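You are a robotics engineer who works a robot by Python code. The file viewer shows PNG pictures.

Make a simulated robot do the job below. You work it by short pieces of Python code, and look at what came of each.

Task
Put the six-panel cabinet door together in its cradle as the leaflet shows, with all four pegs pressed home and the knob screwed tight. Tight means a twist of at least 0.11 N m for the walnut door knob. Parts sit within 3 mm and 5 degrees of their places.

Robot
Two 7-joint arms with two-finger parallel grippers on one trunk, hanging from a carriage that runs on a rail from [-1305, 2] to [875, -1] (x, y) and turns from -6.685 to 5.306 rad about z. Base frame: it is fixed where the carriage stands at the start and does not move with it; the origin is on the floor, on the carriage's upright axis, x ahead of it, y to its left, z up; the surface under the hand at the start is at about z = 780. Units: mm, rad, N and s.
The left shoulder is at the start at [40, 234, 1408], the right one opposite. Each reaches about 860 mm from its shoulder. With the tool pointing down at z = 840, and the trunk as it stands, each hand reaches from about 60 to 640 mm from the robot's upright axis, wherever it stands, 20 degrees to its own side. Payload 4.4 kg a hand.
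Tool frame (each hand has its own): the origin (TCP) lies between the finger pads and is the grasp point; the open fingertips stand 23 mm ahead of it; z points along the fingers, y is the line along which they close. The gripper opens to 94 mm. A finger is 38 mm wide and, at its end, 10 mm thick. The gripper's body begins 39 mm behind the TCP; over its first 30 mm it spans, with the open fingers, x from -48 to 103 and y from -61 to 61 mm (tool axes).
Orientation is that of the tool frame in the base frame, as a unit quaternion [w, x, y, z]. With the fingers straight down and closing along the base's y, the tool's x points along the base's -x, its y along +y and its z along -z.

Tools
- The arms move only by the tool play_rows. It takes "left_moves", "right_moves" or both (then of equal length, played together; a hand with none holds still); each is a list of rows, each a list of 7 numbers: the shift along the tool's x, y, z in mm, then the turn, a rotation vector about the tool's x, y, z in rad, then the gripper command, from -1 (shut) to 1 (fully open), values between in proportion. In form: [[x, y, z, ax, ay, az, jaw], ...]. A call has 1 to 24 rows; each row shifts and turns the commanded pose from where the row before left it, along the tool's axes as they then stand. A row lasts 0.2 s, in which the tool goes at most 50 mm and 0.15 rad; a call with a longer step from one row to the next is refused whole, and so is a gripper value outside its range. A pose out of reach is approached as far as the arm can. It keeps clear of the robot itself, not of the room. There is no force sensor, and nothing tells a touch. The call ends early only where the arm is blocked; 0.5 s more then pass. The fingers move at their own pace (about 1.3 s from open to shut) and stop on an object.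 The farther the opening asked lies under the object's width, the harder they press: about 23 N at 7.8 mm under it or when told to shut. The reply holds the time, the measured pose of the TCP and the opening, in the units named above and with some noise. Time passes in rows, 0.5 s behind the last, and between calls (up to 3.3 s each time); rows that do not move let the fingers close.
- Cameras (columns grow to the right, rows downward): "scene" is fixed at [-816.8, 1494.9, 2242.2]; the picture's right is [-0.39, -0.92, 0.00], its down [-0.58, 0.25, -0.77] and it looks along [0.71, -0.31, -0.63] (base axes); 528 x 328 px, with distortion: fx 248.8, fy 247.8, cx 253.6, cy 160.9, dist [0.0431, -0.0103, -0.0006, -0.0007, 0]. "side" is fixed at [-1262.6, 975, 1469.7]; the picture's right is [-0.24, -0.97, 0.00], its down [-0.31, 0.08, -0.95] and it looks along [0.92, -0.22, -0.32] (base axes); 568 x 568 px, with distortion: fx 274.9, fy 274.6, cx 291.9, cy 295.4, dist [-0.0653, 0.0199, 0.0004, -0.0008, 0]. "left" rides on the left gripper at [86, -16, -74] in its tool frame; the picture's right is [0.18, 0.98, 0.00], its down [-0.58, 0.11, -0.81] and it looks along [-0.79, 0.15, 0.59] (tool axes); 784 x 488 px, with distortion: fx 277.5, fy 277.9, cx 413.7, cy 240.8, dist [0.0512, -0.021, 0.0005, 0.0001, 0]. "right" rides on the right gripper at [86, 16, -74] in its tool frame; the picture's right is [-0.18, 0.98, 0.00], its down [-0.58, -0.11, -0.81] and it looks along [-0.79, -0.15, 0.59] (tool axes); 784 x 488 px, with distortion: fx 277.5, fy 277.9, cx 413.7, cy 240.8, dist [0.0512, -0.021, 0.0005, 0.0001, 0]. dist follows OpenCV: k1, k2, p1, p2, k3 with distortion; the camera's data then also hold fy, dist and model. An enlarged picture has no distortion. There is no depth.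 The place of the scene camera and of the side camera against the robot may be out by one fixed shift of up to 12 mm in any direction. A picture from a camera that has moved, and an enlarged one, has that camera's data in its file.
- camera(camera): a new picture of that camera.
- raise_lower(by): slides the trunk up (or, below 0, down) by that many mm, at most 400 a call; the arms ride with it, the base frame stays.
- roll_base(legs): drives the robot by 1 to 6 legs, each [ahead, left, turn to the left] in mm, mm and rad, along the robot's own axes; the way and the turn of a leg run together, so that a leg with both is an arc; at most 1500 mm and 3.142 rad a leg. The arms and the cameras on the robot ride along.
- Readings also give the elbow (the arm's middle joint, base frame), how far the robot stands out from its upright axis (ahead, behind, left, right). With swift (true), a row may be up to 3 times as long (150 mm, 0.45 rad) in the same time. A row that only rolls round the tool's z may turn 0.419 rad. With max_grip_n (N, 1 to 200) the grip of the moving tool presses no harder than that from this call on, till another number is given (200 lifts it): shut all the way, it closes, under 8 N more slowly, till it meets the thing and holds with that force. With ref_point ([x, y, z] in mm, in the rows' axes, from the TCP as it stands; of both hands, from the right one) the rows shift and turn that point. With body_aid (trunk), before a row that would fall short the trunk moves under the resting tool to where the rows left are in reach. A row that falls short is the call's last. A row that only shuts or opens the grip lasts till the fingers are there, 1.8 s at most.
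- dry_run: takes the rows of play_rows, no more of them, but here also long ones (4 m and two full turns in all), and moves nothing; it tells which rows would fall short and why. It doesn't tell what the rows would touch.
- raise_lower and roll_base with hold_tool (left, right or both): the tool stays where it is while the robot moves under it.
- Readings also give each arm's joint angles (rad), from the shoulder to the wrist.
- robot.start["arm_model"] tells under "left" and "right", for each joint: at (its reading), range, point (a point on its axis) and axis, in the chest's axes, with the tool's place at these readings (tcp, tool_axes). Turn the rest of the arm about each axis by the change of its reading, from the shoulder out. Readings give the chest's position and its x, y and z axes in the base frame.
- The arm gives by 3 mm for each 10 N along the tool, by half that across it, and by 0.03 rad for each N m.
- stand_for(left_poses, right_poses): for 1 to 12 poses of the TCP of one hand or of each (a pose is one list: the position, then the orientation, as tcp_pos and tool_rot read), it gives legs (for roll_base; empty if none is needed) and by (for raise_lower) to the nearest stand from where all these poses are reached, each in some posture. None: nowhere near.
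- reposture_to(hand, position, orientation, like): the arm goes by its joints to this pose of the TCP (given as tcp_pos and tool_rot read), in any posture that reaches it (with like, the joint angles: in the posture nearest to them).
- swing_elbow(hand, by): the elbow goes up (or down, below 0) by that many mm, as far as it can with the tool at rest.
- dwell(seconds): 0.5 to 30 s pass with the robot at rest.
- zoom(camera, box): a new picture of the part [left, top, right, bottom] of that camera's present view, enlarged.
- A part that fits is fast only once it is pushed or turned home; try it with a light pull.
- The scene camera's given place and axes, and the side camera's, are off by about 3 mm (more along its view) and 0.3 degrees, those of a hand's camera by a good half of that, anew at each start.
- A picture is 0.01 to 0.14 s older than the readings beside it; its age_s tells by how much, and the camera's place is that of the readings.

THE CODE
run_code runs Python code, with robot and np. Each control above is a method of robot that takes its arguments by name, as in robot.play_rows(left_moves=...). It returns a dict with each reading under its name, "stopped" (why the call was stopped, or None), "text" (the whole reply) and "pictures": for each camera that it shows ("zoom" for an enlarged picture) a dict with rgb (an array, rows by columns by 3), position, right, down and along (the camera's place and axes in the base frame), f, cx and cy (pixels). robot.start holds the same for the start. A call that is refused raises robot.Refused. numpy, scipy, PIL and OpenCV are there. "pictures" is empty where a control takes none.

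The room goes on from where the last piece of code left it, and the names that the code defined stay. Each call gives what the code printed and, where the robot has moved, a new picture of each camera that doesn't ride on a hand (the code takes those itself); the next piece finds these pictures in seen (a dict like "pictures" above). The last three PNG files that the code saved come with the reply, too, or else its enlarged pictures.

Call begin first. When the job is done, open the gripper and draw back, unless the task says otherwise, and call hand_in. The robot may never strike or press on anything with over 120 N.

Request:
begin()

```text
The code runs in /workdir/runs/start0.
clock: 0.0
left_tcp_pos: [521.7, -85.6, 1078.2]
left_tool_rot: [0.0, 0.0, 1.0, 0.0]
left_opening: 93.8
left_joint angles: [1.028, -0.01, -1.251, 1.264, 0.955, -1.676, 1.15]
left_elbow: [366.2, 200.7, 1222.5]
right_tcp_pos: [290.2, -428.9, 1096.4]
right_tool_rot: [0.0, 0.0, 1.0, 0.0]
right_opening: 93.9
right_joint angles: [-0.717, 2.251, -0.279, 2.286, 1.168, -0.428, 1.154]
right_elbow: [211.7, -530.8, 1560.6]
trunk travel left (down, up): [-625.0, 145.0]
robot x, y, heading: [-0.1, 0.0, 0.002]
stands out: [573.0, 94.0, 298.0, 613.0]
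chest position: [0.3, -1.0, 1408.1]
chest axes: [[1.0, 0.0, 0.0], [0.0, 1.0, 0.0], [0.0, 0.0, 1.0]]
at 0 s; pictures: scene, side
```

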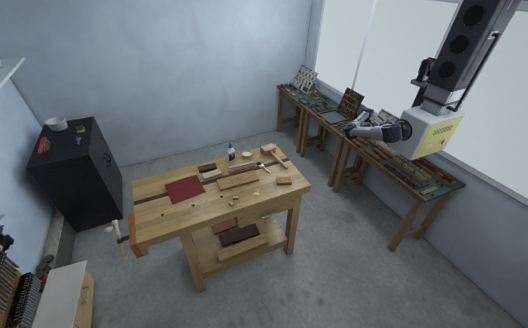

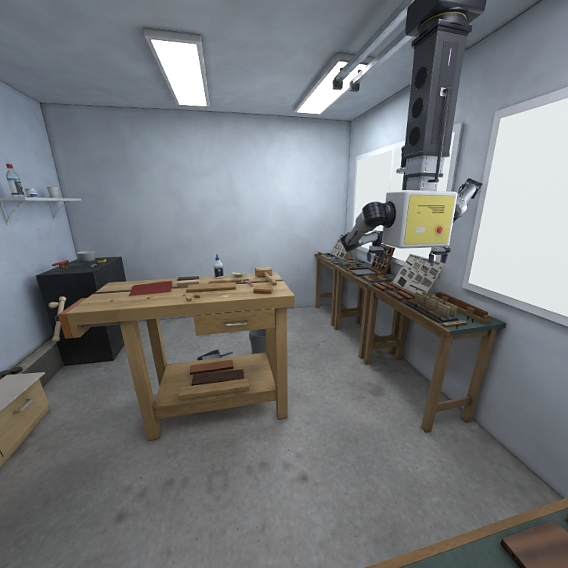

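```python
from PIL import Image
import json
def save(p,name,scale=1):
    im=Image.fromarray(np.asarray(p['rgb']).astype(np.uint8))
    if scale!=1: im=im.resize((int(im.width*scale),int(im.height*scale)),Image.LANCZOS)
    im.save(name)
print({k:(v if k not in('pictures',) else list(v)) for k,v in robot.start.items()})
r=robot.camera(camera='left'); save(r['pictures']['left'],'l.png',1.5)
print({k:v for k,v in r['pictures']['left'].items() if k!='rgb'})
r=robot.camera(camera='right'); save(r['pictures']['right'],'r.png',1.5)
r=robot.zoom(camera='scene',box=[270,50,480,210]); save(r['pictures']['zoom'],'z.png')
print({k:(v if k!='rgb' else v.shape) for k,v in r['pictures']['zoom'].items()})
```

```text
{'stopped': None, 'text': 'clock: 0.0\nleft_tcp_pos: [521.7, -85.6, 1078.2]\nleft_tool_rot: [0.0, 0.0, 1.0, 0.0]\nleft_opening: 93.8\nleft_joint angles: [1.028, -0.01, -1.251, 1.264, 0.955, -1.676, 1.15]\nleft_elbow: [366.2, 200.7, 1222.5]\nright_tcp_pos: [290.2, -428.9, 1096.4]\nright_tool_rot: [0.0, 0.0, 1.0, 0.0]\nright_opening: 93.9\nright_joint angles: [-0.717, 2.251, -0.279, 2.286, 1.168, -0.428, 1.154]\nright_elbow: [211.7, -530.8, 1560.6]\ntrunk travel left (down, up): [-625.0, 145.0]\nrobot x, y, heading: [-0.1, 0.0, 0.002]\nstands out: [573.0, 94.0, 298.0, 613.0]\nchest position: [0.3, -1.0, 1408.1]\nchest axes: [[1.0, 0.0, 0.0], [0.0, 1.0, 0.0], [0.0, 0.0, 1.0]]', 'clock': 0.0, 'left_tcp_pos': [521.7, -85.6, 1078.2], 'left_tool_rot': [0.0, 0.0, 1.0, 0.0], 'left_opening': 93.8, 'left_joint angles': [1.028, -0.01, -1.251, 1.264, 0.955, -1.676, 1.15], 'left_elbow': [366.2, 200.7, 1222.5], 'right_tcp_pos': [290.2, -428.9, 1096.4], 'right_tool_rot': [0.0, 0.0, 1.0, 0.0], 'right_opening': 93.9, 'right_joint angles': [-0.717, 2.251, -0.279, 2.286, 1.168, -0.428, 1.154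], 'right_elbow': [211.7, -530.8, 1560.6], 'trunk travel left (down, up)': [-625.0, 145.0], 'robot x, y, heading': [-0.1, 0.0, 0.002], 'stands out': [573.0, 94.0, 298.0, 613.0], 'chest position': [0.3, -1.0, 1408.1], 'chest axes': [[1.0, 0.0, 0.0], [0.0, 1.0, 0.0], [0.0, 0.0, 1.0]], 'pictures': ['scene', 'right', 'left', 'side'], 'arm_model': {'left': {'at': [1.02887, -0.00977, -1.25088, 1.26309, 0.95487, -1.67621, 1.14982], 'range': [[-1.15192, 2.96706], [-0.40143, 2.56563], [-2.56563, 2.56563], [0.03491, 2.51327], [-2.86234, 2.86234], [-2.00713, 2.00713], [-3.00197, 3.00197]], 'point': [[40.0, 161.4, 0.0], [40.0, 234.3, 0.0], [136.2, 233.3, -57.9], [365.6, 201.0, -184.6], [432.1, 115.2, -191.6], [522.0, -85.7, -168.3], [522.0, -85.7, -223.3]], 'axis': [[0.0, -1.0, 0.0], [0.5158, 0.0, 0.8567], [-0.8567, 0.0097, 0.5158], [-0.4922, -0.3145, -0.8117], [-0.4065, 0.9076, -0.1051], [-0.9127, -0.4087, 0.0001], [0.0001, 0.0, 1.0]], 'slides': [False, False, False, False, False, False, False], 'tcp': [522.0, -85.7, -330.3], 'tool_axes': [[-1.0, -0.0001, 0.0001], [-0.0001, 1.0, 0.0], [-0.0001, 0.0, -1.0]]}, 'right': {'at': [-0.71768, 2.25147, -0.2789, 2.28725, 1.16693, -0.42795, 1.15296], 'range': [[-1.15192, 2.96706], [-0.40143, 2.56563], [-2.56563, 2.56563], [0.03491, 2.51327], [-2.86234, 2.86234], [-2.00713, 2.00713], [-3.00197, 3.00197]], 'point': [[40.0, -161.4, 0.0], [40.0, -234.4, 0.0], [86.5, -321.7, 53.3], [213.2, -530.8, 152.8], [252.5, -513.2, 52.9], [289.7, -429.1, -148.5], [289.7, -429.1, -203.5]], 'axis': [[0.0, -1.0, 0.0], [-0.7534, 0.0, 0.6576], [0.4138, -0.7772, 0.4741], [0.6988, 0.605, 0.3817], [0.1683, 0.3797, -0.9097], [0.9139, -0.4059, -0.0004], [-0.0002, 0.0003, -1.0]], 'slides': [False, False, False, False, False, False, False], 'tcp': [289.7, -429.1, -310.5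], 'tool_axes': [[-1.0, 0.0001, 0.0002], [0.0001, 1.0, 0.0003], [-0.0002, 0.0003, -1.0]]}}}
{'position': array([ 436. , -102.8, 1151.2]), 'right': array([-1.849e-01,  9.828e-01,  3.000e-04]), 'down': array([0.5812, 0.109 , 0.8064]), 'along': array([ 0.7925,  0.1493, -0.5913]), 'f': 277.5, 'cx': 413.7, 'cy': 240.8, 'fy': 277.9, 'dist': array([ 0.0512, -0.021 ,  0.0005,  0.0001,  0.    ]), 'model': 'radial', 'age_s': 0.068}
{'position': array([-816.8, 1494.9, 2242.2]), 'right': array([-0.3945, -0.9189,  0.    ]), 'down': array([-0.5819,  0.2498, -0.774 ]), 'along': array([ 0.7112, -0.3053, -0.6332]), 'f': 511.7, 'cx': 20.3, 'cy': 227.0, 'age_s': 0.081, 'rgb': (328, 528, 3)}
at 0 s; pictures: l.png, r.png, z.png
```

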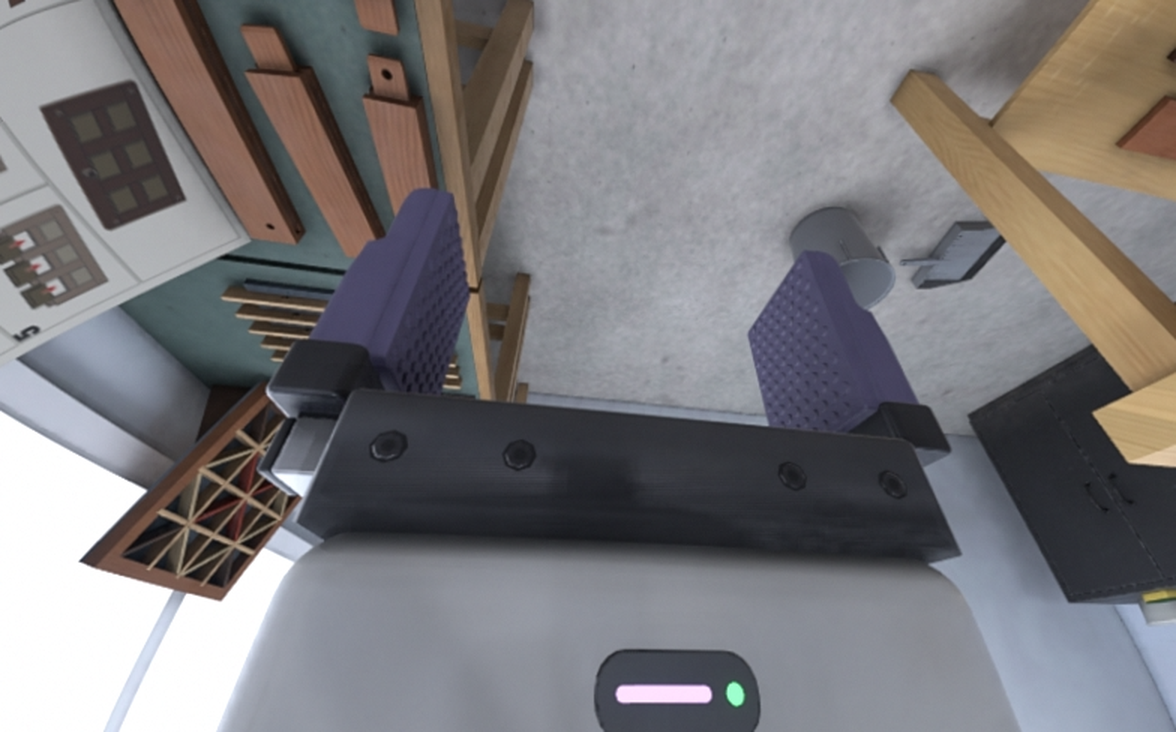

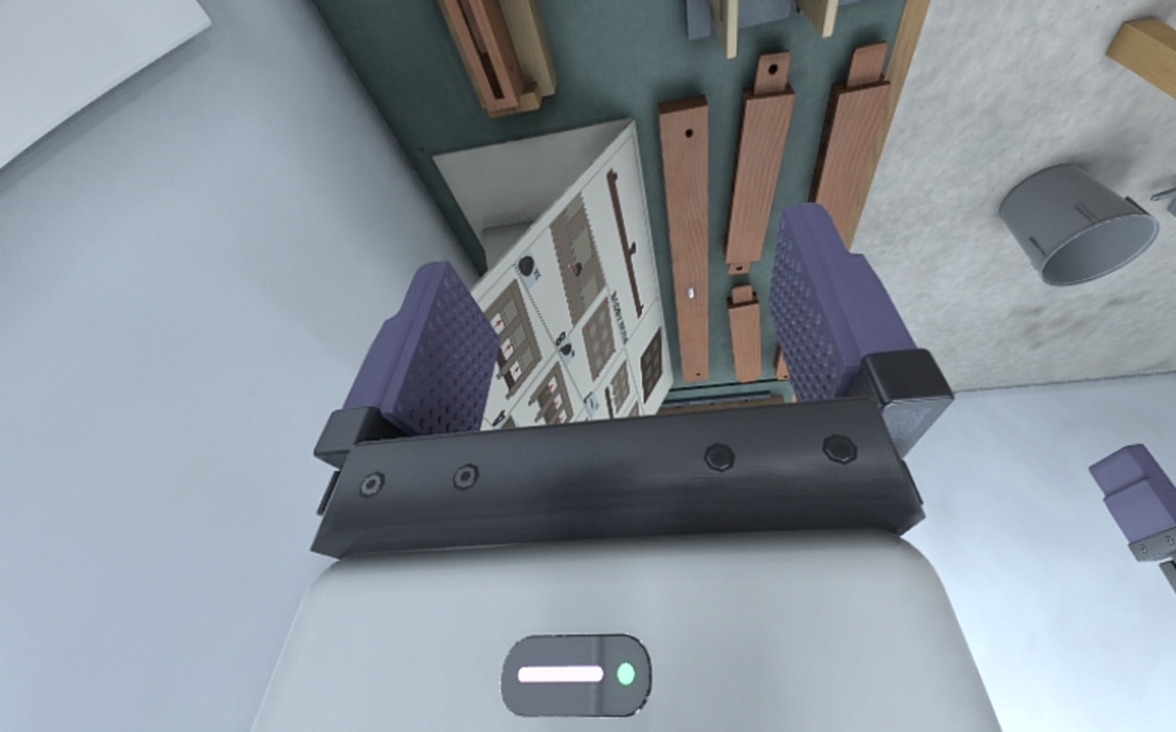

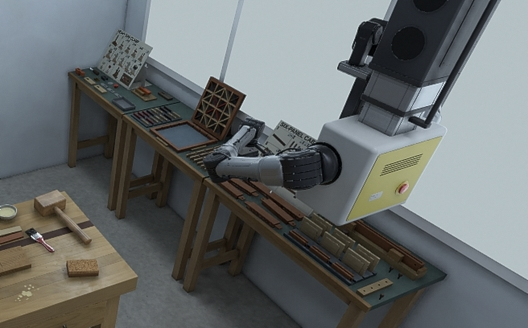

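```python
r=robot.zoom(camera='scene',box=[360,115,470,195]); save(r['pictures']['zoom'],'z1.png',2)
r=robot.zoom(camera='side',box=[365,240,510,350]); save(r['pictures']['zoom'],'z2.png',2)
r=robot.zoom(camera='side',box=[390,245,450,305]); save(r['pictures']['zoom'],'z3.png',2)
```

```text
at 0 s; pictures: z1.png, z2.png, z3.png
```

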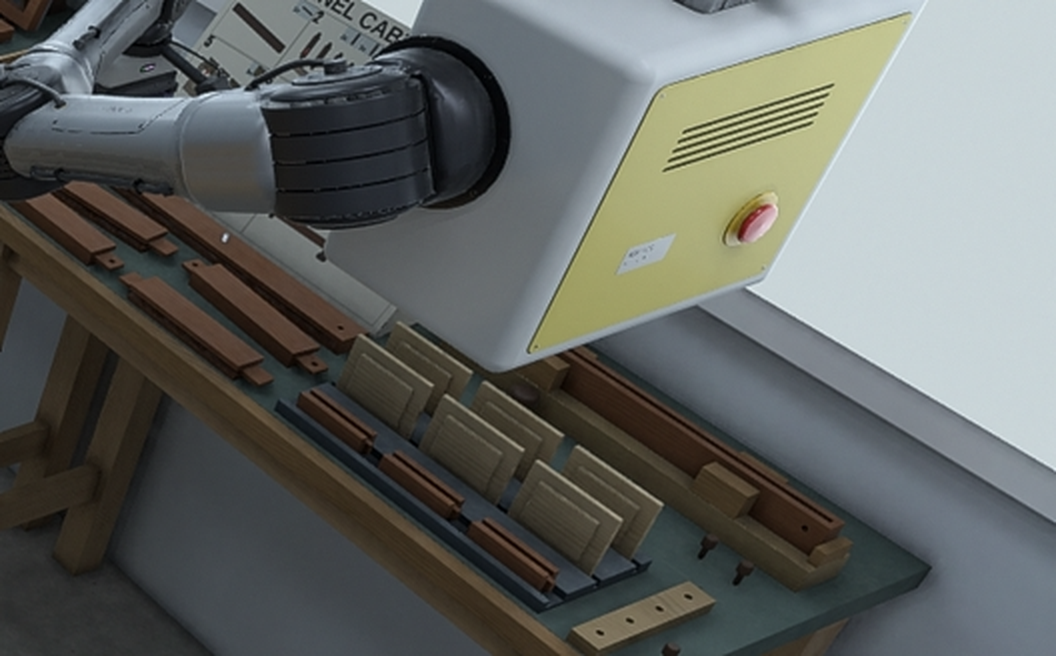

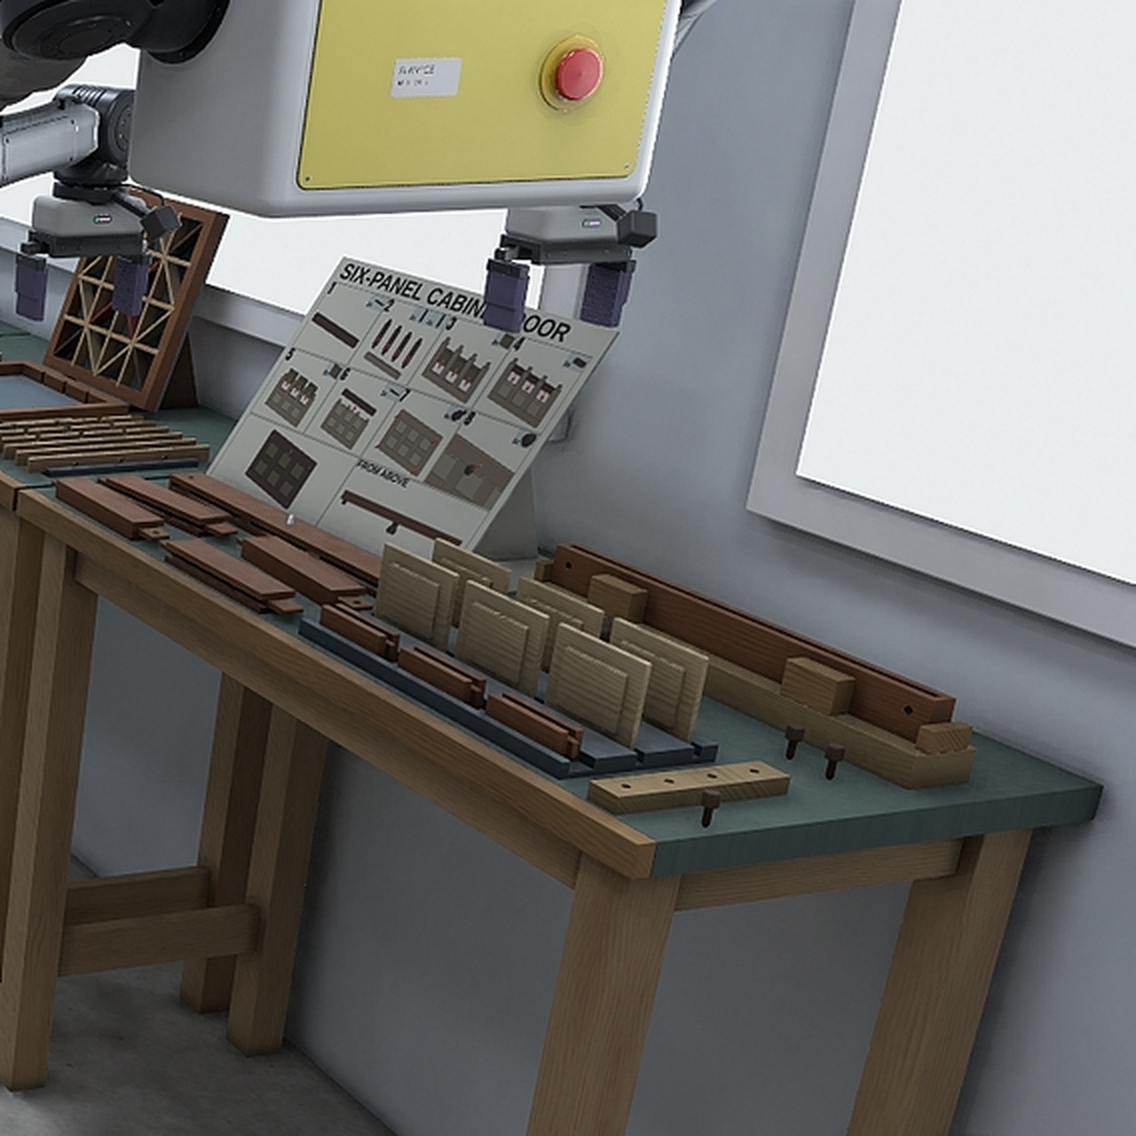

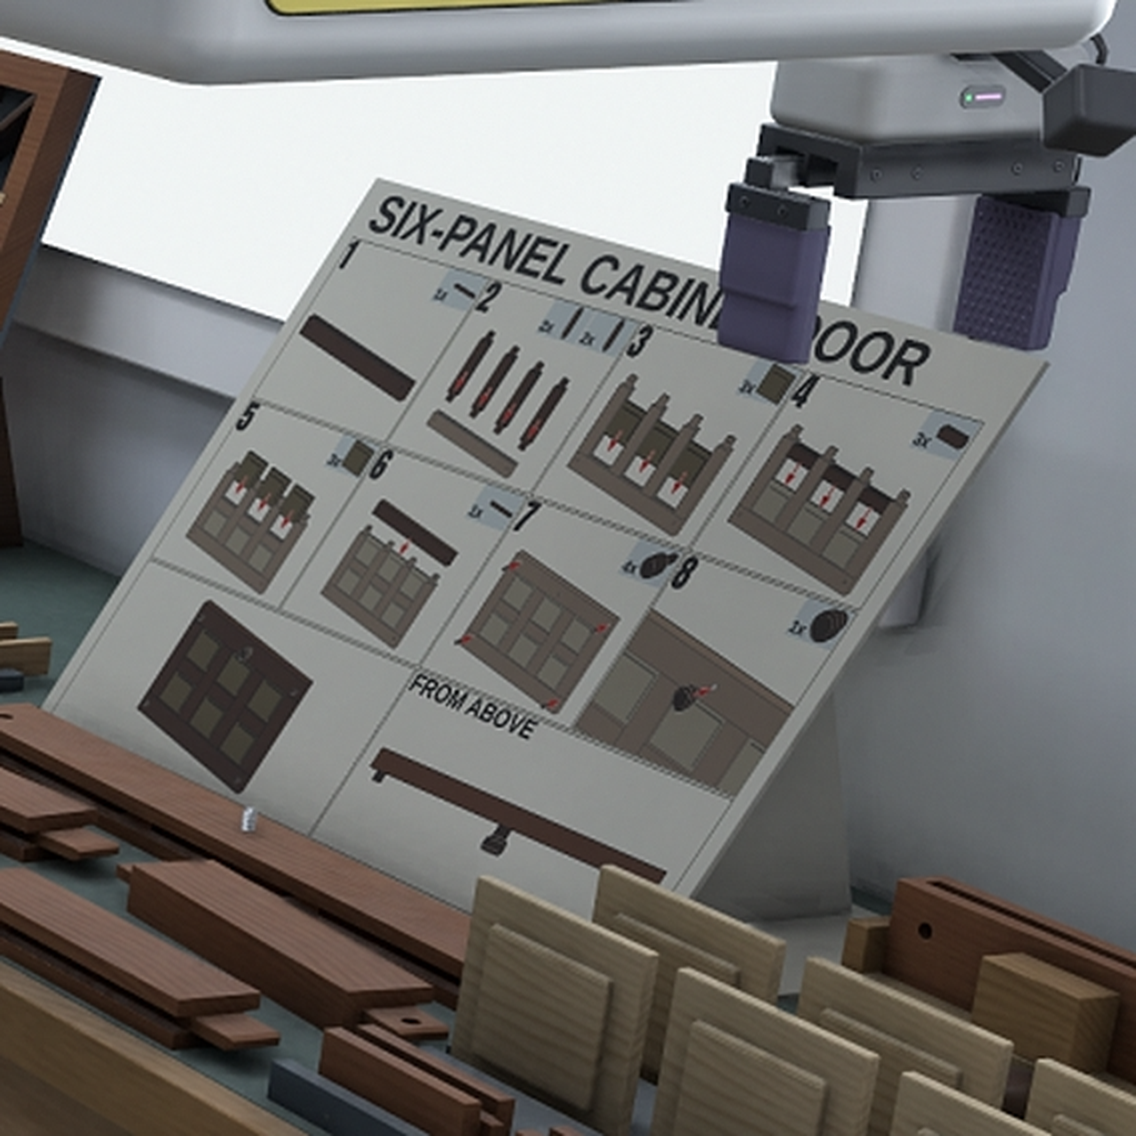

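```python
import cv2
from scipy.spatial.transform import Rotation as Rot
np.set_printoptions(precision=2,suppress=True,linewidth=160)
def K_of(p):
    return np.array([[p['f'],0,p['cx']],[0,p.get('fy',p['f']),p['cy']],[0,0,1.]])
def Rc_of(p):
    R=np.array([p['right'],p['down'],p['along']],float)
    u,s,vt=np.linalg.svd(R); return u@vt
def ray(p,uv):
    d=np.array(p.get('dist',np.zeros(5)),float)
    n=cv2.undistortPoints(np.array(uv,float).reshape(-1,1,2),K_of(p),d).reshape(-1,2)[0]
    v=Rc_of(p).T@np.array([n[0],n[1],1.]); return np.array(p['position'],float),v/np.linalg.norm(v)
def proj(p,X):
    X=np.atleast_2d(np.array(X,float)); Xc=(X-np.array(p['position']))@Rc_of(p).T
    d=np.array(p.get('dist',np.zeros(5)),float)
    uv,_=cv2.projectPoints(Xc.reshape(-1,1,3),np.zeros(3),np.zeros(3),K_of(p),d); return uv.reshape(-1,2)
def hit(p,uv,axis=2,val=780):
    o,v=ray(p,uv); return o+v*(val-o[axis])/v[axis]
def tri(obs):
    A=np.zeros((3,3));b=np.zeros(3);rs=[]
    for p,uv in obs:
        o,v=ray(p,uv);M=np.eye(3)-np.outer(v,v);A+=M;b+=M@o;rs.append((o,M))
    X=np.linalg.solve(A,b); return X,[round(float(np.linalg.norm(M@(X-o))),2) for o,M in rs]
zs=robot.zoom(camera='scene',box=[360,115,470,195])['pictures']['zoom']
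zd=robot.zoom(camera='side',box=[365,240,510,350])['pictures']['zoom']
for n,a,b in [('bench far-right corner',(930,568),(1103,786)),('cradle stile hole right',(805,527),(908,709)),('peg A',(710,540),(795,733)),('peg B',(745,566),(835,753)),('peg C',(672,650),(711,796)),('stud',(225,237),(290,519)),('panel corner',(622,519),(655,660))]:
    print(n,tri([(zs,np.array(a)/2),(zd,np.array(b)/2)]))
for n,b in [('front corner',(655,848)),('stile left hole',(569,565)),('leaflet bottom left',(205,478)),('front edge',(20,490))]:
    print(n,hit(zd,np.array(b)/2,2,780))
print(tri([(zs,np.array((545,612))/2),(zd,np.array((562,778))/2)]))
```

```text
bench far-right corner (array([-140.93, -649.72,  790.62]), [6.42, 6.42])
cradle stile hole right (array([ -80.57, -509.74,  846.38]), [6.74, 6.74])
peg A (array([ -39.36, -450.7 ,  814.43]), [6.8, 6.8])
peg B (array([ -78.09, -450.17,  813.43]), [6.83, 6.83])
peg C (array([-131.62, -277.53,  818.9 ]), [5.94, 5.94])
stud (array([ 545.68, -386.54,  822.38]), [3.69, 3.69])
panel corner (array([ -23.08, -310.55,  883.02]), [3.42, 3.42])
front corner [-135.31 -225.96  780.  ]
stile left hole [ 444.38 -654.67  780.  ]
leaflet bottom left [ 829.24 -469.63  780.  ]
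front edge [ 835.8  -226.36  780.  ]
(array([ -37.78, -232.85,  797.86]), [7.58, 7.58])
at 0 s; pictures: 008_zoom.png, 009_zoom.png
```

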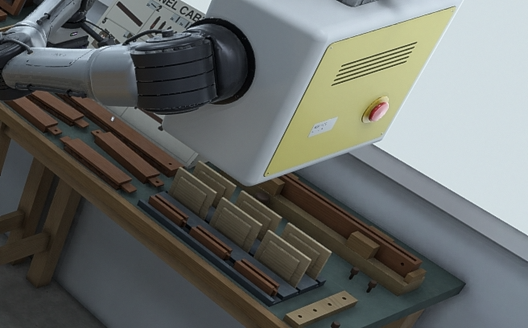

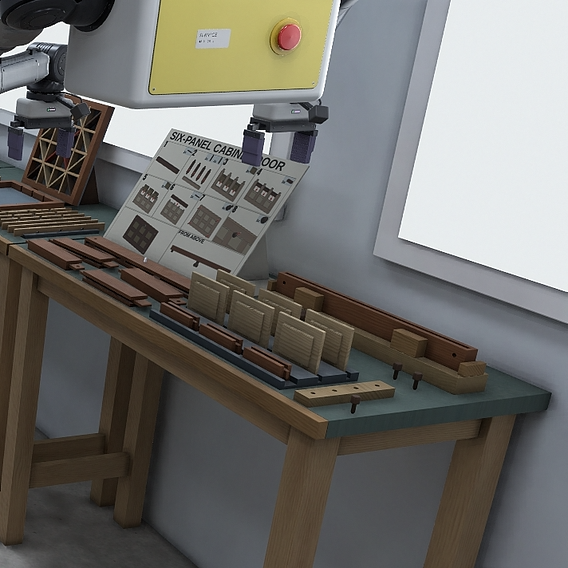

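```python
AM=robot.start['arm_model']
def q2R(q): return Rot.from_quat([q[1],q[2],q[3],q[0]]).as_matrix()
def R2q(R):
    x,y,z,w=Rot.from_matrix(R).as_quat(); return [float(w),float(x),float(y),float(z)]
def rv(v): return Rot.from_rotvec(np.array(v,float)).as_matrix()
def Rx(d): return rv([np.radians(d),0,0])
def Ry(d): return rv([0,np.radians(d),0])
def Rz(d): return rv([0,0,np.radians(d)])
def _rod(a,t):
    Kx=np.array([[0,-a[2],a[1]],[a[2],0,-a[0]],[-a[1],a[0],0]]); return np.eye(3)+np.sin(t)*Kx+(1-np.cos(t))*Kx@Kx
MOD={}
for h in ('left','right'):
    m=AM[h]; ax=np.array(m['axis'],float); ax/=np.linalg.norm(ax,axis=1)[:,None]
    MOD[h]=dict(at=np.array(m['at']),rng=np.array(m['range']),pt=np.array(m['point'],float),ax=ax,tcp=np.array(m['tcp'],float),R=np.array(m['tool_axes'],float).T)
def fk(h,q,full=False):
    m=MOD[h];R=np.eye(3);t=np.zeros(3);P=[];A=[]
    for i in range(7):
        P.append(R@m['pt'][i]+t);A.append(R@m['ax'][i])
        Ri=_rod(m['ax'][i],q[i]-m['at'][i]); t=t+R@(m['pt'][i]-Ri@m['pt'][i]); R=R@Ri
    p=R@m['tcp']+t;Rt=R@m['R']
    return (p,Rt,np.array(P),np.array(A)) if full else (p,Rt)
def ik(h,p,R,q0,it=80,center=0.0):
    m=MOD[h];q=np.array(q0,float);lo,hi=m['rng'][:,0]+0.03,m['rng'][:,1]-0.03;mid=(lo+hi)/2
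    for k in range(it):
        pc,Rc,P,A=fk(h,q,True)
        e=np.r_[(p-pc)/300,Rot.from_matrix(R@Rc.T).as_rotvec()]
        J=np.vstack([np.cross(A,pc-P).T/300,A.T])
        Ji=J.T@np.linalg.inv(J@J.T+1e-3*np.eye(6))
        dq=Ji@e
        if center and k<it-15:
            u=(q-mid)/((hi-lo)/2); dq+= (np.eye(7)-Ji@J)@(-center*u**5)
        n=np.abs(dq).max()
        if n>0.4:dq*=0.4/n
        q=np.clip(q+dq,lo,hi)
        if not center and np.linalg.norm(e)<2e-4:break
    pc,Rc=fk(h,q); return q,np.linalg.norm(p-pc),np.linalg.norm(Rot.from_matrix(R@Rc.T).as_rotvec())
S=dict(robot.start)
def upd(r):
    for k,v in r.items():
        if k not in('pictures','text'): S[k]=v
    return r
def chest(): return np.array(S['chest position'],float),np.array(S['chest axes'],float).T
def pose(h): return np.array(S[h+'_tcp_pos'],float),q2R(S[h+'_tool_rot'])
def joints(h): return np.array(S[h+'_joint angles'])
for h in MOD:
    print(h,fk(h,np.zeros(7),True)[2], fk(h,np.zeros(7),True)[3],fk(h,np.zeros(7)))
zs=robot.zoom(camera='scene',box=[300,60,528,280])['pictures']['zoom'];save(zs,'z1.png',2)
zd=robot.zoom(camera='side',box=[400,250,568,440])['pictures']['zoom'];save(zd,'z2.png',2)
```

```text
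left [[  40.    161.4     0.  ]
 [  40.    234.3     0.  ]
 [  40.01  234.4  -112.28]
 [  71.33  234.34 -374.47]
 [  40.    234.42 -478.64]
 [  40.05  234.36 -699.96]
 [  40.05  234.37 -754.96]] [[ 0. -1.  0.]
 [ 1.  0. -0.]
 [ 0. -0.  1.]
 [ 0. -1. -0.]
 [-0. -0.  1.]
 [ 0. -1. -0.]
 [-0. -0.  1.]] (array([  40.08,  234.37, -861.96]), array([[-1., -0.,  0.],
       [-0.,  1.,  0.],
       [-0.,  0., -1.]]))
right [[  40.   -161.4     0.  ]
 [  40.   -234.4     0.  ]
 [  39.99 -234.43 -112.36]
 [  71.23 -234.44 -374.47]
 [  39.9  -234.43 -478.64]
 [  39.92 -234.39 -700.04]
 [  39.91 -234.41 -755.04]] [[ 0. -1.  0.]
 [-1.  0. -0.]
 [ 0.  0. -1.]
 [ 0. -1.  0.]
 [ 0. -0. -1.]
 [ 0. -1.  0.]
 [-0. -0. -1.]] (array([  39.92, -234.46, -862.04]), array([[-1., -0., -0.],
       [-0.,  1., -0.],
       [ 0., -0., -1.]]))
at 0 s; pictures: z1.png, z2.png
```

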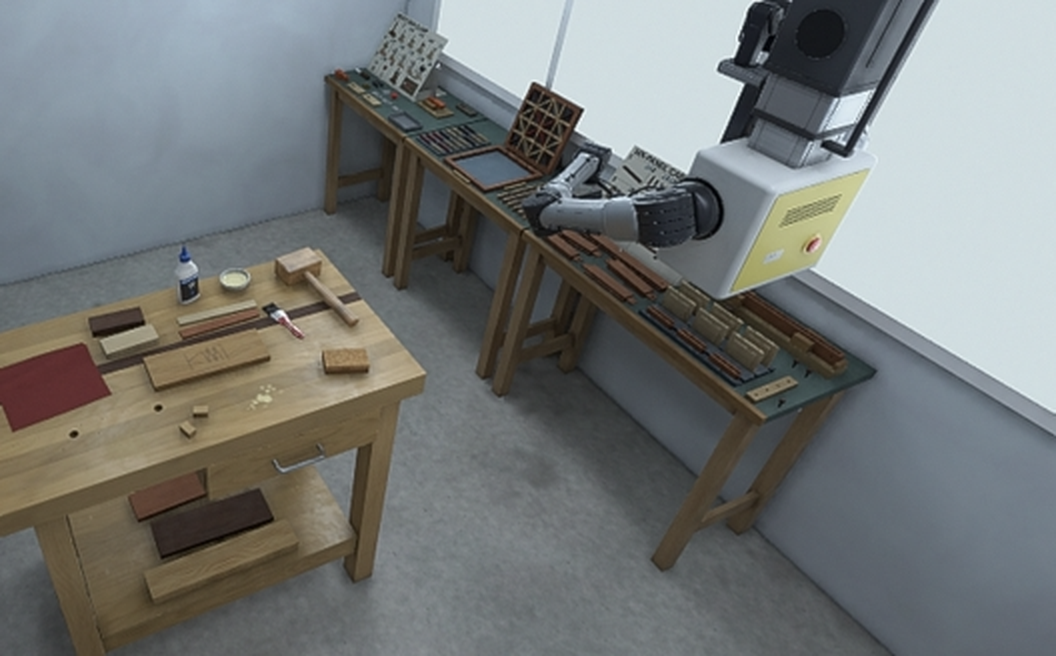

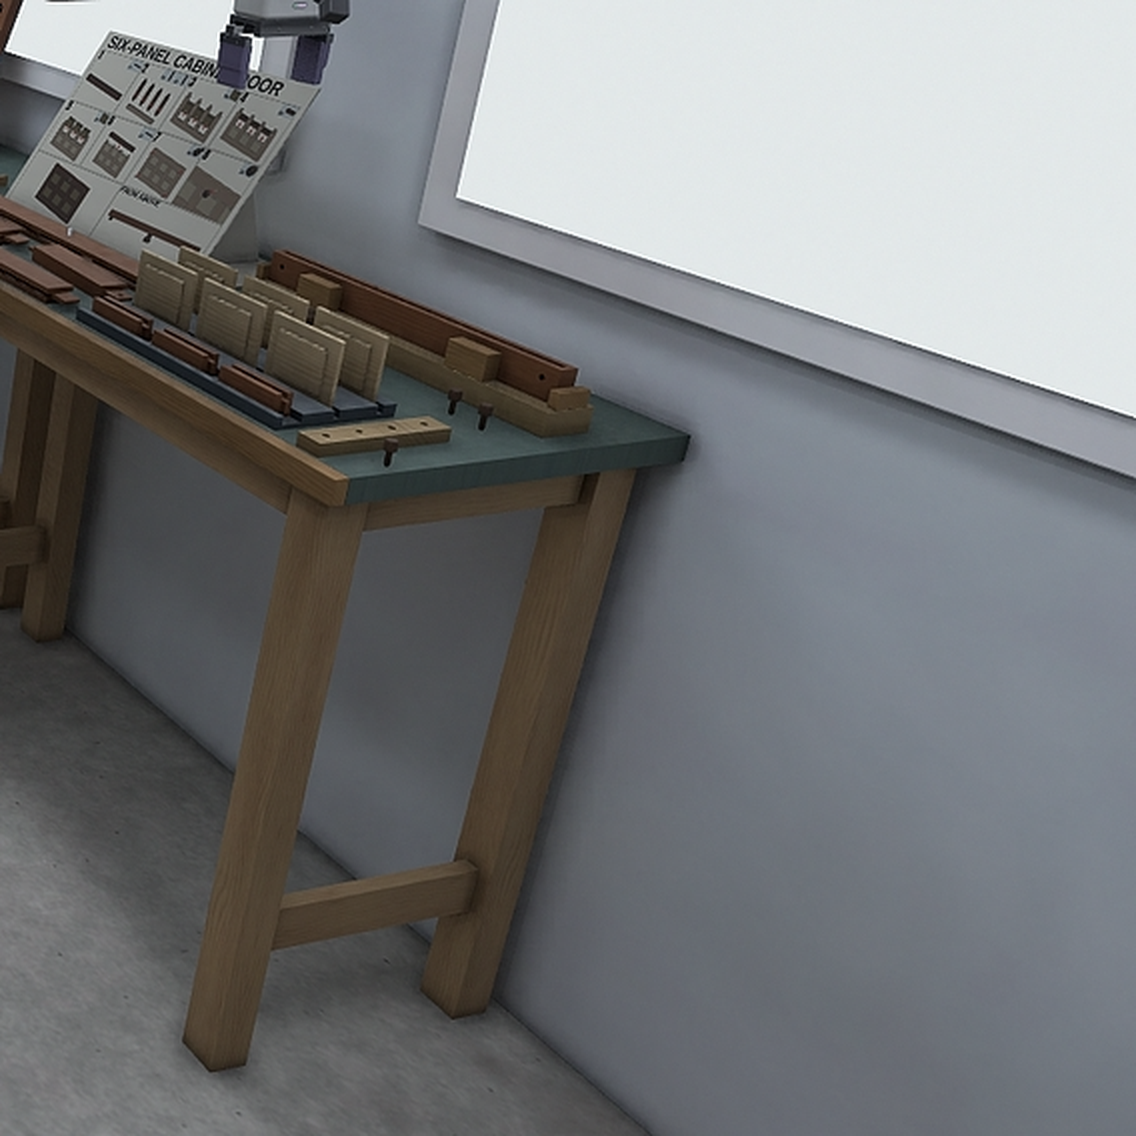

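```python
for uv in [(500,1000),(650,1135),(70,632)]: print(hit(zd,np.array(uv)/2,2,0))
for uv in [(420,222),(1130,483),(456,197)]: print('win',hit(zd,np.array(uv)/2,1,-650))
RD=np.diag([-1.,1,-1])
for h,s in (('left',1),('right',-1)):
    for q0 in ([-0.3,0.4,0,1.9,0,-1.5,0],[0,1.0,0,1.9,0,-1.5,0],[0,1.0,-0.8,1.9,1,-1.5,0]):
        q,e,er=ik(h,np.array([340,s*220,-380]),RD,q0,center=0.1)
        print(h,q,round(e,1),round(er,3),fk(h,q,True)[2][3])
```

```text
[ -92.   -665.78    0.  ]
[-292.05 -657.76    0.  ]
[ 769.96 -664.23    0.  ]
win [ 238.66 -650.    906.03]
win [-473.6  -650.    894.01]
win [ 196.79 -650.    949.96]
left [ 0.45  0.86 -0.98  2.22  0.84 -1.67  1.1 ] 0.0 0.0 [ 171.91  500.22 -230.41]
left [ 0.52  0.88 -1.06  2.22  0.87 -1.63  1.14] 0.0 0.0 [ 182.56  506.6  -216.18]
left [ 0.67  0.92 -1.24  2.22  0.91 -1.54  1.21] 0.0 0.0 [ 202.52  515.3  -189.28]
right [ 0.45  0.86 -0.97  2.22  0.84 -1.67  1.1 ] 0.0 0.0 [ 171.87 -500.24 -230.51]
right [ 0.52  0.88 -1.06  2.22  0.87 -1.63  1.14] 0.0 0.0 [ 182.57 -506.66 -216.21]
right [ 0.67  0.92 -1.24  2.22  0.91 -1.54  1.21] 0.0 0.0 [ 202.58 -515.38 -189.26]
at 0 s; pictures: none, as the robot has not moved
```

```python
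r=upd(robot.raise_lower(by=120)); print(r['stopped'])
r=upd(robot.roll_base(legs=[[0,0,1.2]])); print(r['text'])
def toW(p,R):
    c,C=chest(); return c+C@p, C@R
def toC(p,R):
    c,C=chest(); return C.T@(np.array(p)-c), C.T@R
for h,s in (('left',1),('right',-1)):
    q,e,er=ik(h,np.array([340,s*220,-380]),RD,[0.1,0.5,-0.5,2.2,0.6,-1.7,0.7])
    print(h,q,e,er,fk(h,q,True)[2][3])
```

```text
None
clock: 5.5
left_tcp_pos: [268.0, 457.1, 1197.9]
left_tool_rot: [0.0, -0.566, 0.825, 0.0]
left_opening: 93.8
left_joint angles: [1.031, -0.01, -1.251, 1.262, 0.956, -1.676, 1.15]
left_elbow: [-56.9, 416.5, 1342.0]
right_tcp_pos: [504.1, 115.1, 1217.1]
right_tool_rot: [0.0, -0.566, 0.824, -0.001]
right_opening: 93.9
right_joint angles: [-0.717, 2.255, -0.279, 2.288, 1.169, -0.426, 1.152]
right_elbow: [572.5, 9.6, 1680.6]
trunk travel left (down, up): [-744.0, 26.0]
robot x, y, heading: [0.8, 0.3, 1.202]
stands out: [573.0, 94.0, 298.0, 612.0]
chest position: [0.4, -0.2, 1526.8]
chest axes: [[0.3596, 0.9331, 0.0], [-0.9331, 0.3596, -0.0001], [-0.0001, 0.0, 1.0]]
left [ 0.12  0.58 -0.5   2.22  0.61 -1.96  0.78] 3.777846099723068e-07 1.1855013050632425e-09 [ 105.83  425.91 -316.48]
right [ 0.12  0.58 -0.5   2.22  0.61 -1.96  0.78] 3.769359730656306e-07 1.1827476561957449e-09 [ 105.82 -425.98 -316.49]
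at 5 s; pictures: scene, side
```

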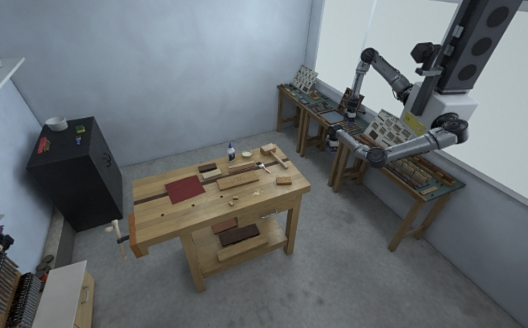

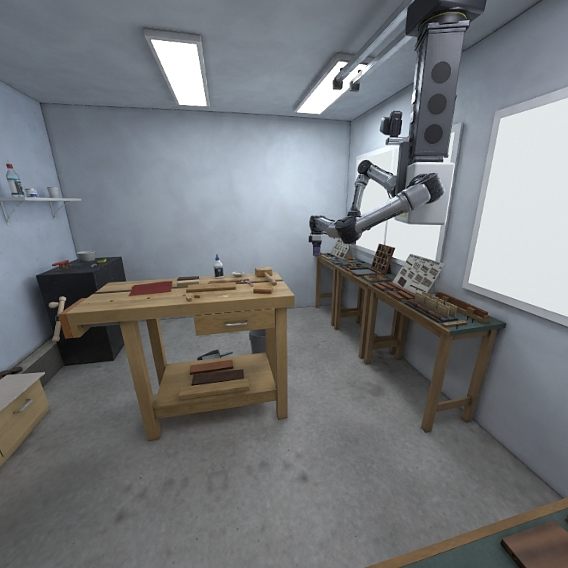

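```python
for h,s in (('left',1),('right',-1)):
    q,e,er=ik(h,np.array([340,s*220,-380]),RD,[0.25,0.7,-0.7,2.2,0.7,-1.8,0.9])
    p,R=toW(np.array([340,s*220,-380]),RD)
    try:
        r=upd(robot.reposture_to(hand=h,position=p.tolist(),orientation=R2q(R),like=q.tolist())); print(r['stopped'])
    except robot.Refused as e: print('ref',e)
print(r['text'])
zs=robot.zoom(camera='scene',box=[360,115,470,195])['pictures']['zoom'];save(zs,'z1.png',2)
```

```text
None
None
clock: 11.6
left_tcp_pos: [-83.5, 396.4, 1146.3]
left_tool_rot: [0.0, -0.567, 0.824, 0.001]
left_opening: 93.8
left_joint angles: [0.239, 0.719, -0.689, 2.215, 0.731, -1.834, 0.941]
left_elbow: [-388.1, 290.1, 1245.5]
right_tcp_pos: [327.1, 238.7, 1147.7]
right_tool_rot: [-0.001, -0.566, 0.824, -0.002]
right_opening: 93.9
right_joint angles: [0.246, 0.723, -0.693, 2.217, 0.738, -1.836, 0.942]
right_elbow: [482.8, -39.9, 1249.3]
trunk travel left (down, up): [-744.0, 26.0]
robot x, y, heading: [0.8, 0.2, 1.202]
stands out: [394.0, 94.0, 547.0, 548.0]
chest position: [0.5, -0.2, 1527.1]
chest axes: [[0.3594, 0.9332, 0.0], [-0.9332, 0.3594, 0.0001], [0.0, 0.0, 1.0]]
at 12 s; pictures: scene, side, z1.png
```

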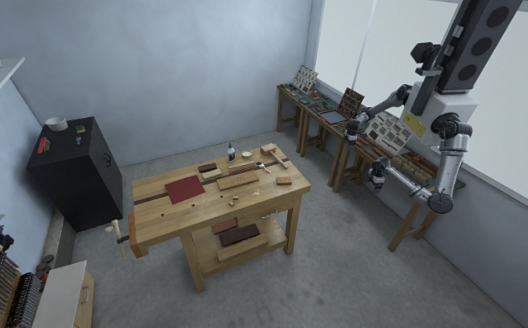

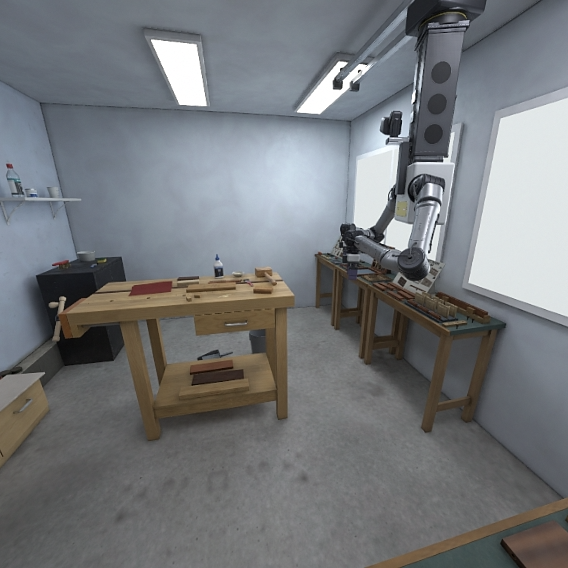

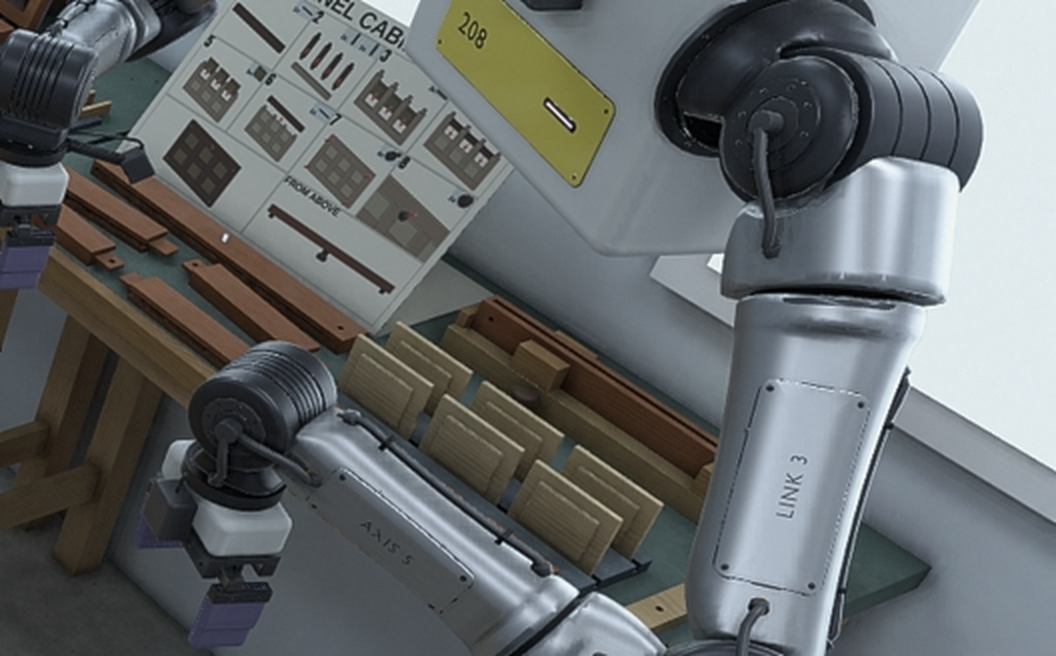

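```python
r=upd(robot.roll_base(legs=[[0,0,-(S['robot x, y, heading'][2]+np.pi/2)],[0,120,0]])); print(r['text'])
def cam(h):
    r=upd(robot.camera(camera=h)); p=r['pictures'][h]
    if h in('left','right'): p['tcp'],p['Rt']=pose(h); p['hand']=h
    return p
pl=cam('left');pr=cam('right');save(pl,'l.png',1.5);save(pr,'r.png',1.5)
```

```text
clock: 19.7
left_tcp_pos: [328.1, -346.3, 1147.1]
left_tool_rot: [0.001, 0.715, 0.7, 0.0]
left_opening: 93.8
left_joint angles: [0.241, 0.716, -0.689, 2.215, 0.731, -1.836, 0.941]
left_elbow: [577.2, -145.8, 1246.7]
right_tcp_pos: [-111.4, -334.9, 1148.3]
right_tool_rot: [0.0, 0.716, 0.698, 0.001]
right_opening: 93.9
right_joint angles: [0.246, 0.721, -0.695, 2.215, 0.738, -1.834, 0.942]
right_elbow: [-354.3, -125.4, 1246.5]
trunk travel left (down, up): [-744.0, 26.0]
robot x, y, heading: [117.6, -1.8, -1.593]
stands out: [395.0, 94.0, 547.0, 548.0]
chest position: [116.8, -0.2, 1526.5]
chest axes: [[-0.0243, -0.9997, 0.0001], [0.9997, -0.0243, 0.0001], [-0.0001, 0.0001, 1.0]]
at 20 s; pictures: scene, side, l.png, r.png
```

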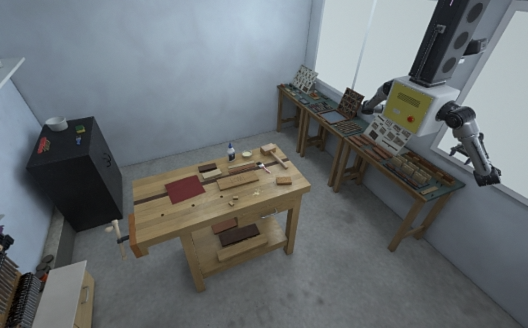

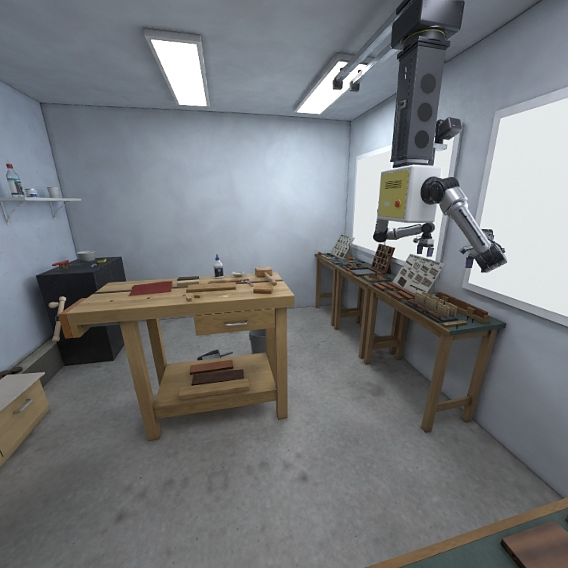

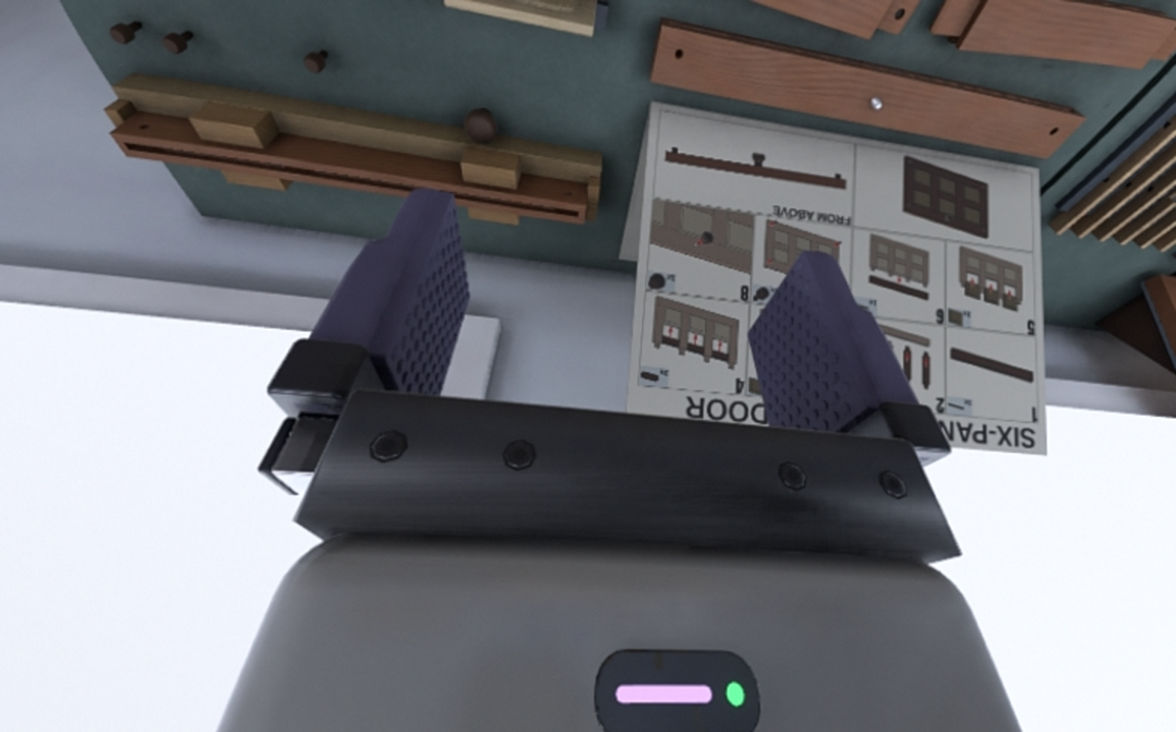

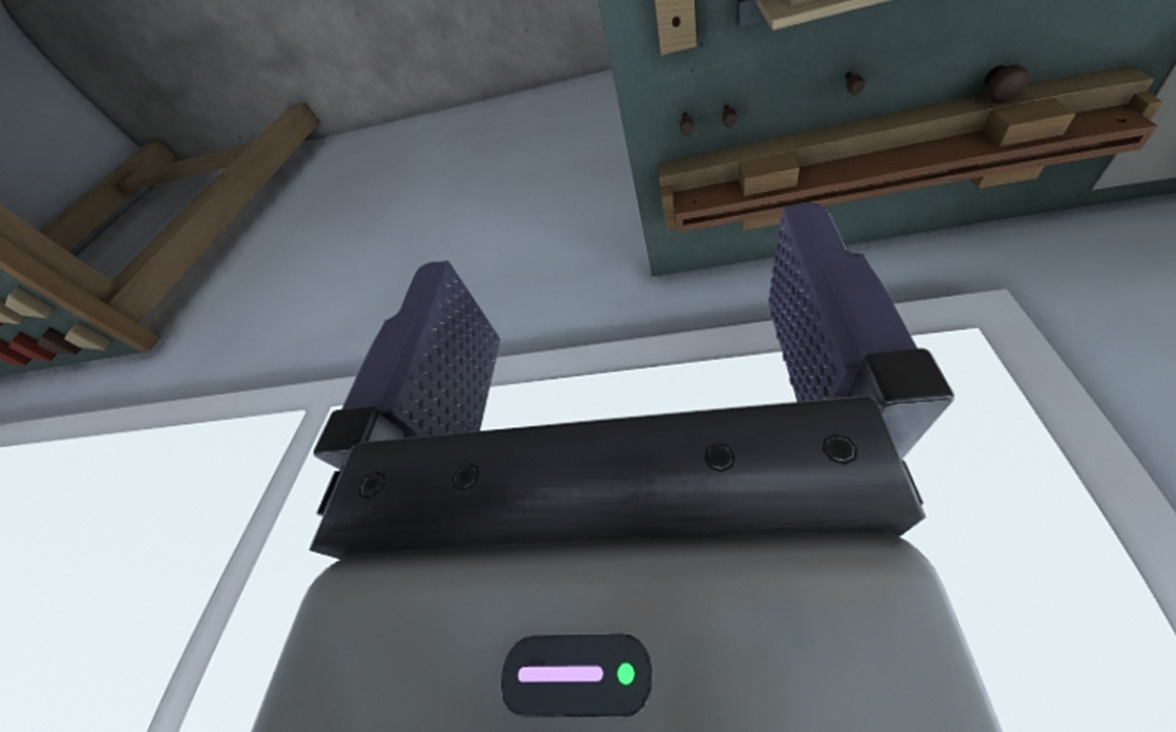

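```python
CMD={h:pose(h) for h in('left','right')}
JAW={'left':1.0,'right':1.0}
def jaw_of(mm): return float(np.clip(mm/47.-1,-1,1))
def mkrows(p0,R0,way,jaw0,step=30,astep=0.12):
    # way: list of (p,R,jaw or None[,n])
    rows=[];pc,Rc=np.array(p0,float),R0;j=jaw0
    for w in way:
        p,R=np.array(w[0],float),w[1]
        if len(w)>2 and w[2] is not None:j=w[2]
        dr=Rot.from_matrix(Rc.T@R).as_rotvec()
        n=max(1,int(np.ceil(max(np.linalg.norm(p-pc)/step,np.linalg.norm(dr)/astep)-1e-9)))
        if len(w)>3 and w[3]: n=max(n,w[3])
        ps,Rs=pc.copy(),Rc.copy()
        for i in range(1,n+1):
            pn=ps+(p-ps)*i/n;Rn=Rs@rv(dr*i/n)
            rows.append([*map(float,Rc.T@(pn-pc)),*map(float,dr/n),float(j)]);pc,Rc=pn,Rn
    return rows,pc,Rc,j
def applyrows(p,R,rows):
    for r in rows: p=p+R@np.array(r[:3]);R=R@rv(r[3:6])
    return p,R
def err(h):
    p,R=pose(h);return p-CMD[h][0],np.degrees(Rot.from_matrix(R@CMD[h][1].T).as_rotvec())
class Stop(Exception):pass
def play(h,way,step=30,astep=0.12,quiet=False,**kw):
    rows,pc,Rc,j=mkrows(*CMD[h],way,JAW[h],step,astep)
    for i in range(0,len(rows),24):
        ch=rows[i:i+24]
        r=upd(robot.play_rows(**{h+'_moves':ch},**kw))
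        CMD[h]=applyrows(*CMD[h],ch);JAW[h]=ch[-1][6]
        if r['stopped']:
            print('STOPPED',r['stopped'],pose(h)[0],err(h));print(r['text']);CMD[h]=pose(h);raise Stop(r['stopped'])
    if not quiet:
        e=err(h);print(h,'at',pose(h)[0],'err',e[0],e[1],'open',S[h+'_opening'],'q',joints(h),'t',S['clock'])
    return r
def go(h,p=None,R=None,jaw=None,n=None,**kw):
    return play(h,[(CMD[h][0] if p is None else p,CMD[h][1] if R is None else R,jaw,n)],**kw)
def dry(h,way,step=30,astep=0.12):
    p,R=CMD[h];rows=[]
    for w in way:
        rows.append([*map(float,R.T@(np.array(w[0])-p)),*map(float,Rot.from_matrix(R.T@w[1]).as_rotvec()),JAW[h]]);p,R=np.array(w[0],float),w[1]
    r=robot.dry_run(**{h+'_moves':rows});return r
def sync():
    for h in CMD: CMD[h]=pose(h)
DN=np.array([[0,1,0],[1,0,0],[0,0,-1.]])  # down, camera on the robot's side
r=dry('left',[((540,-230,1080),DN)]);print(r['text'])
go('left',(540,-230,1080),DN)
pl=cam('left');save(pl,'l.png',1.5)
```

```text
every row is in reach
left at [ 539.2 -233.  1077.8] err [-0.8 -3.  -2.2] [ 0.08  0.08 -0.32] open 93.8 q [-0.46  1.38 -0.44  2.15  0.82 -0.98  0.84] t 22.0
at 22 s; pictures: scene, side, l.png
```

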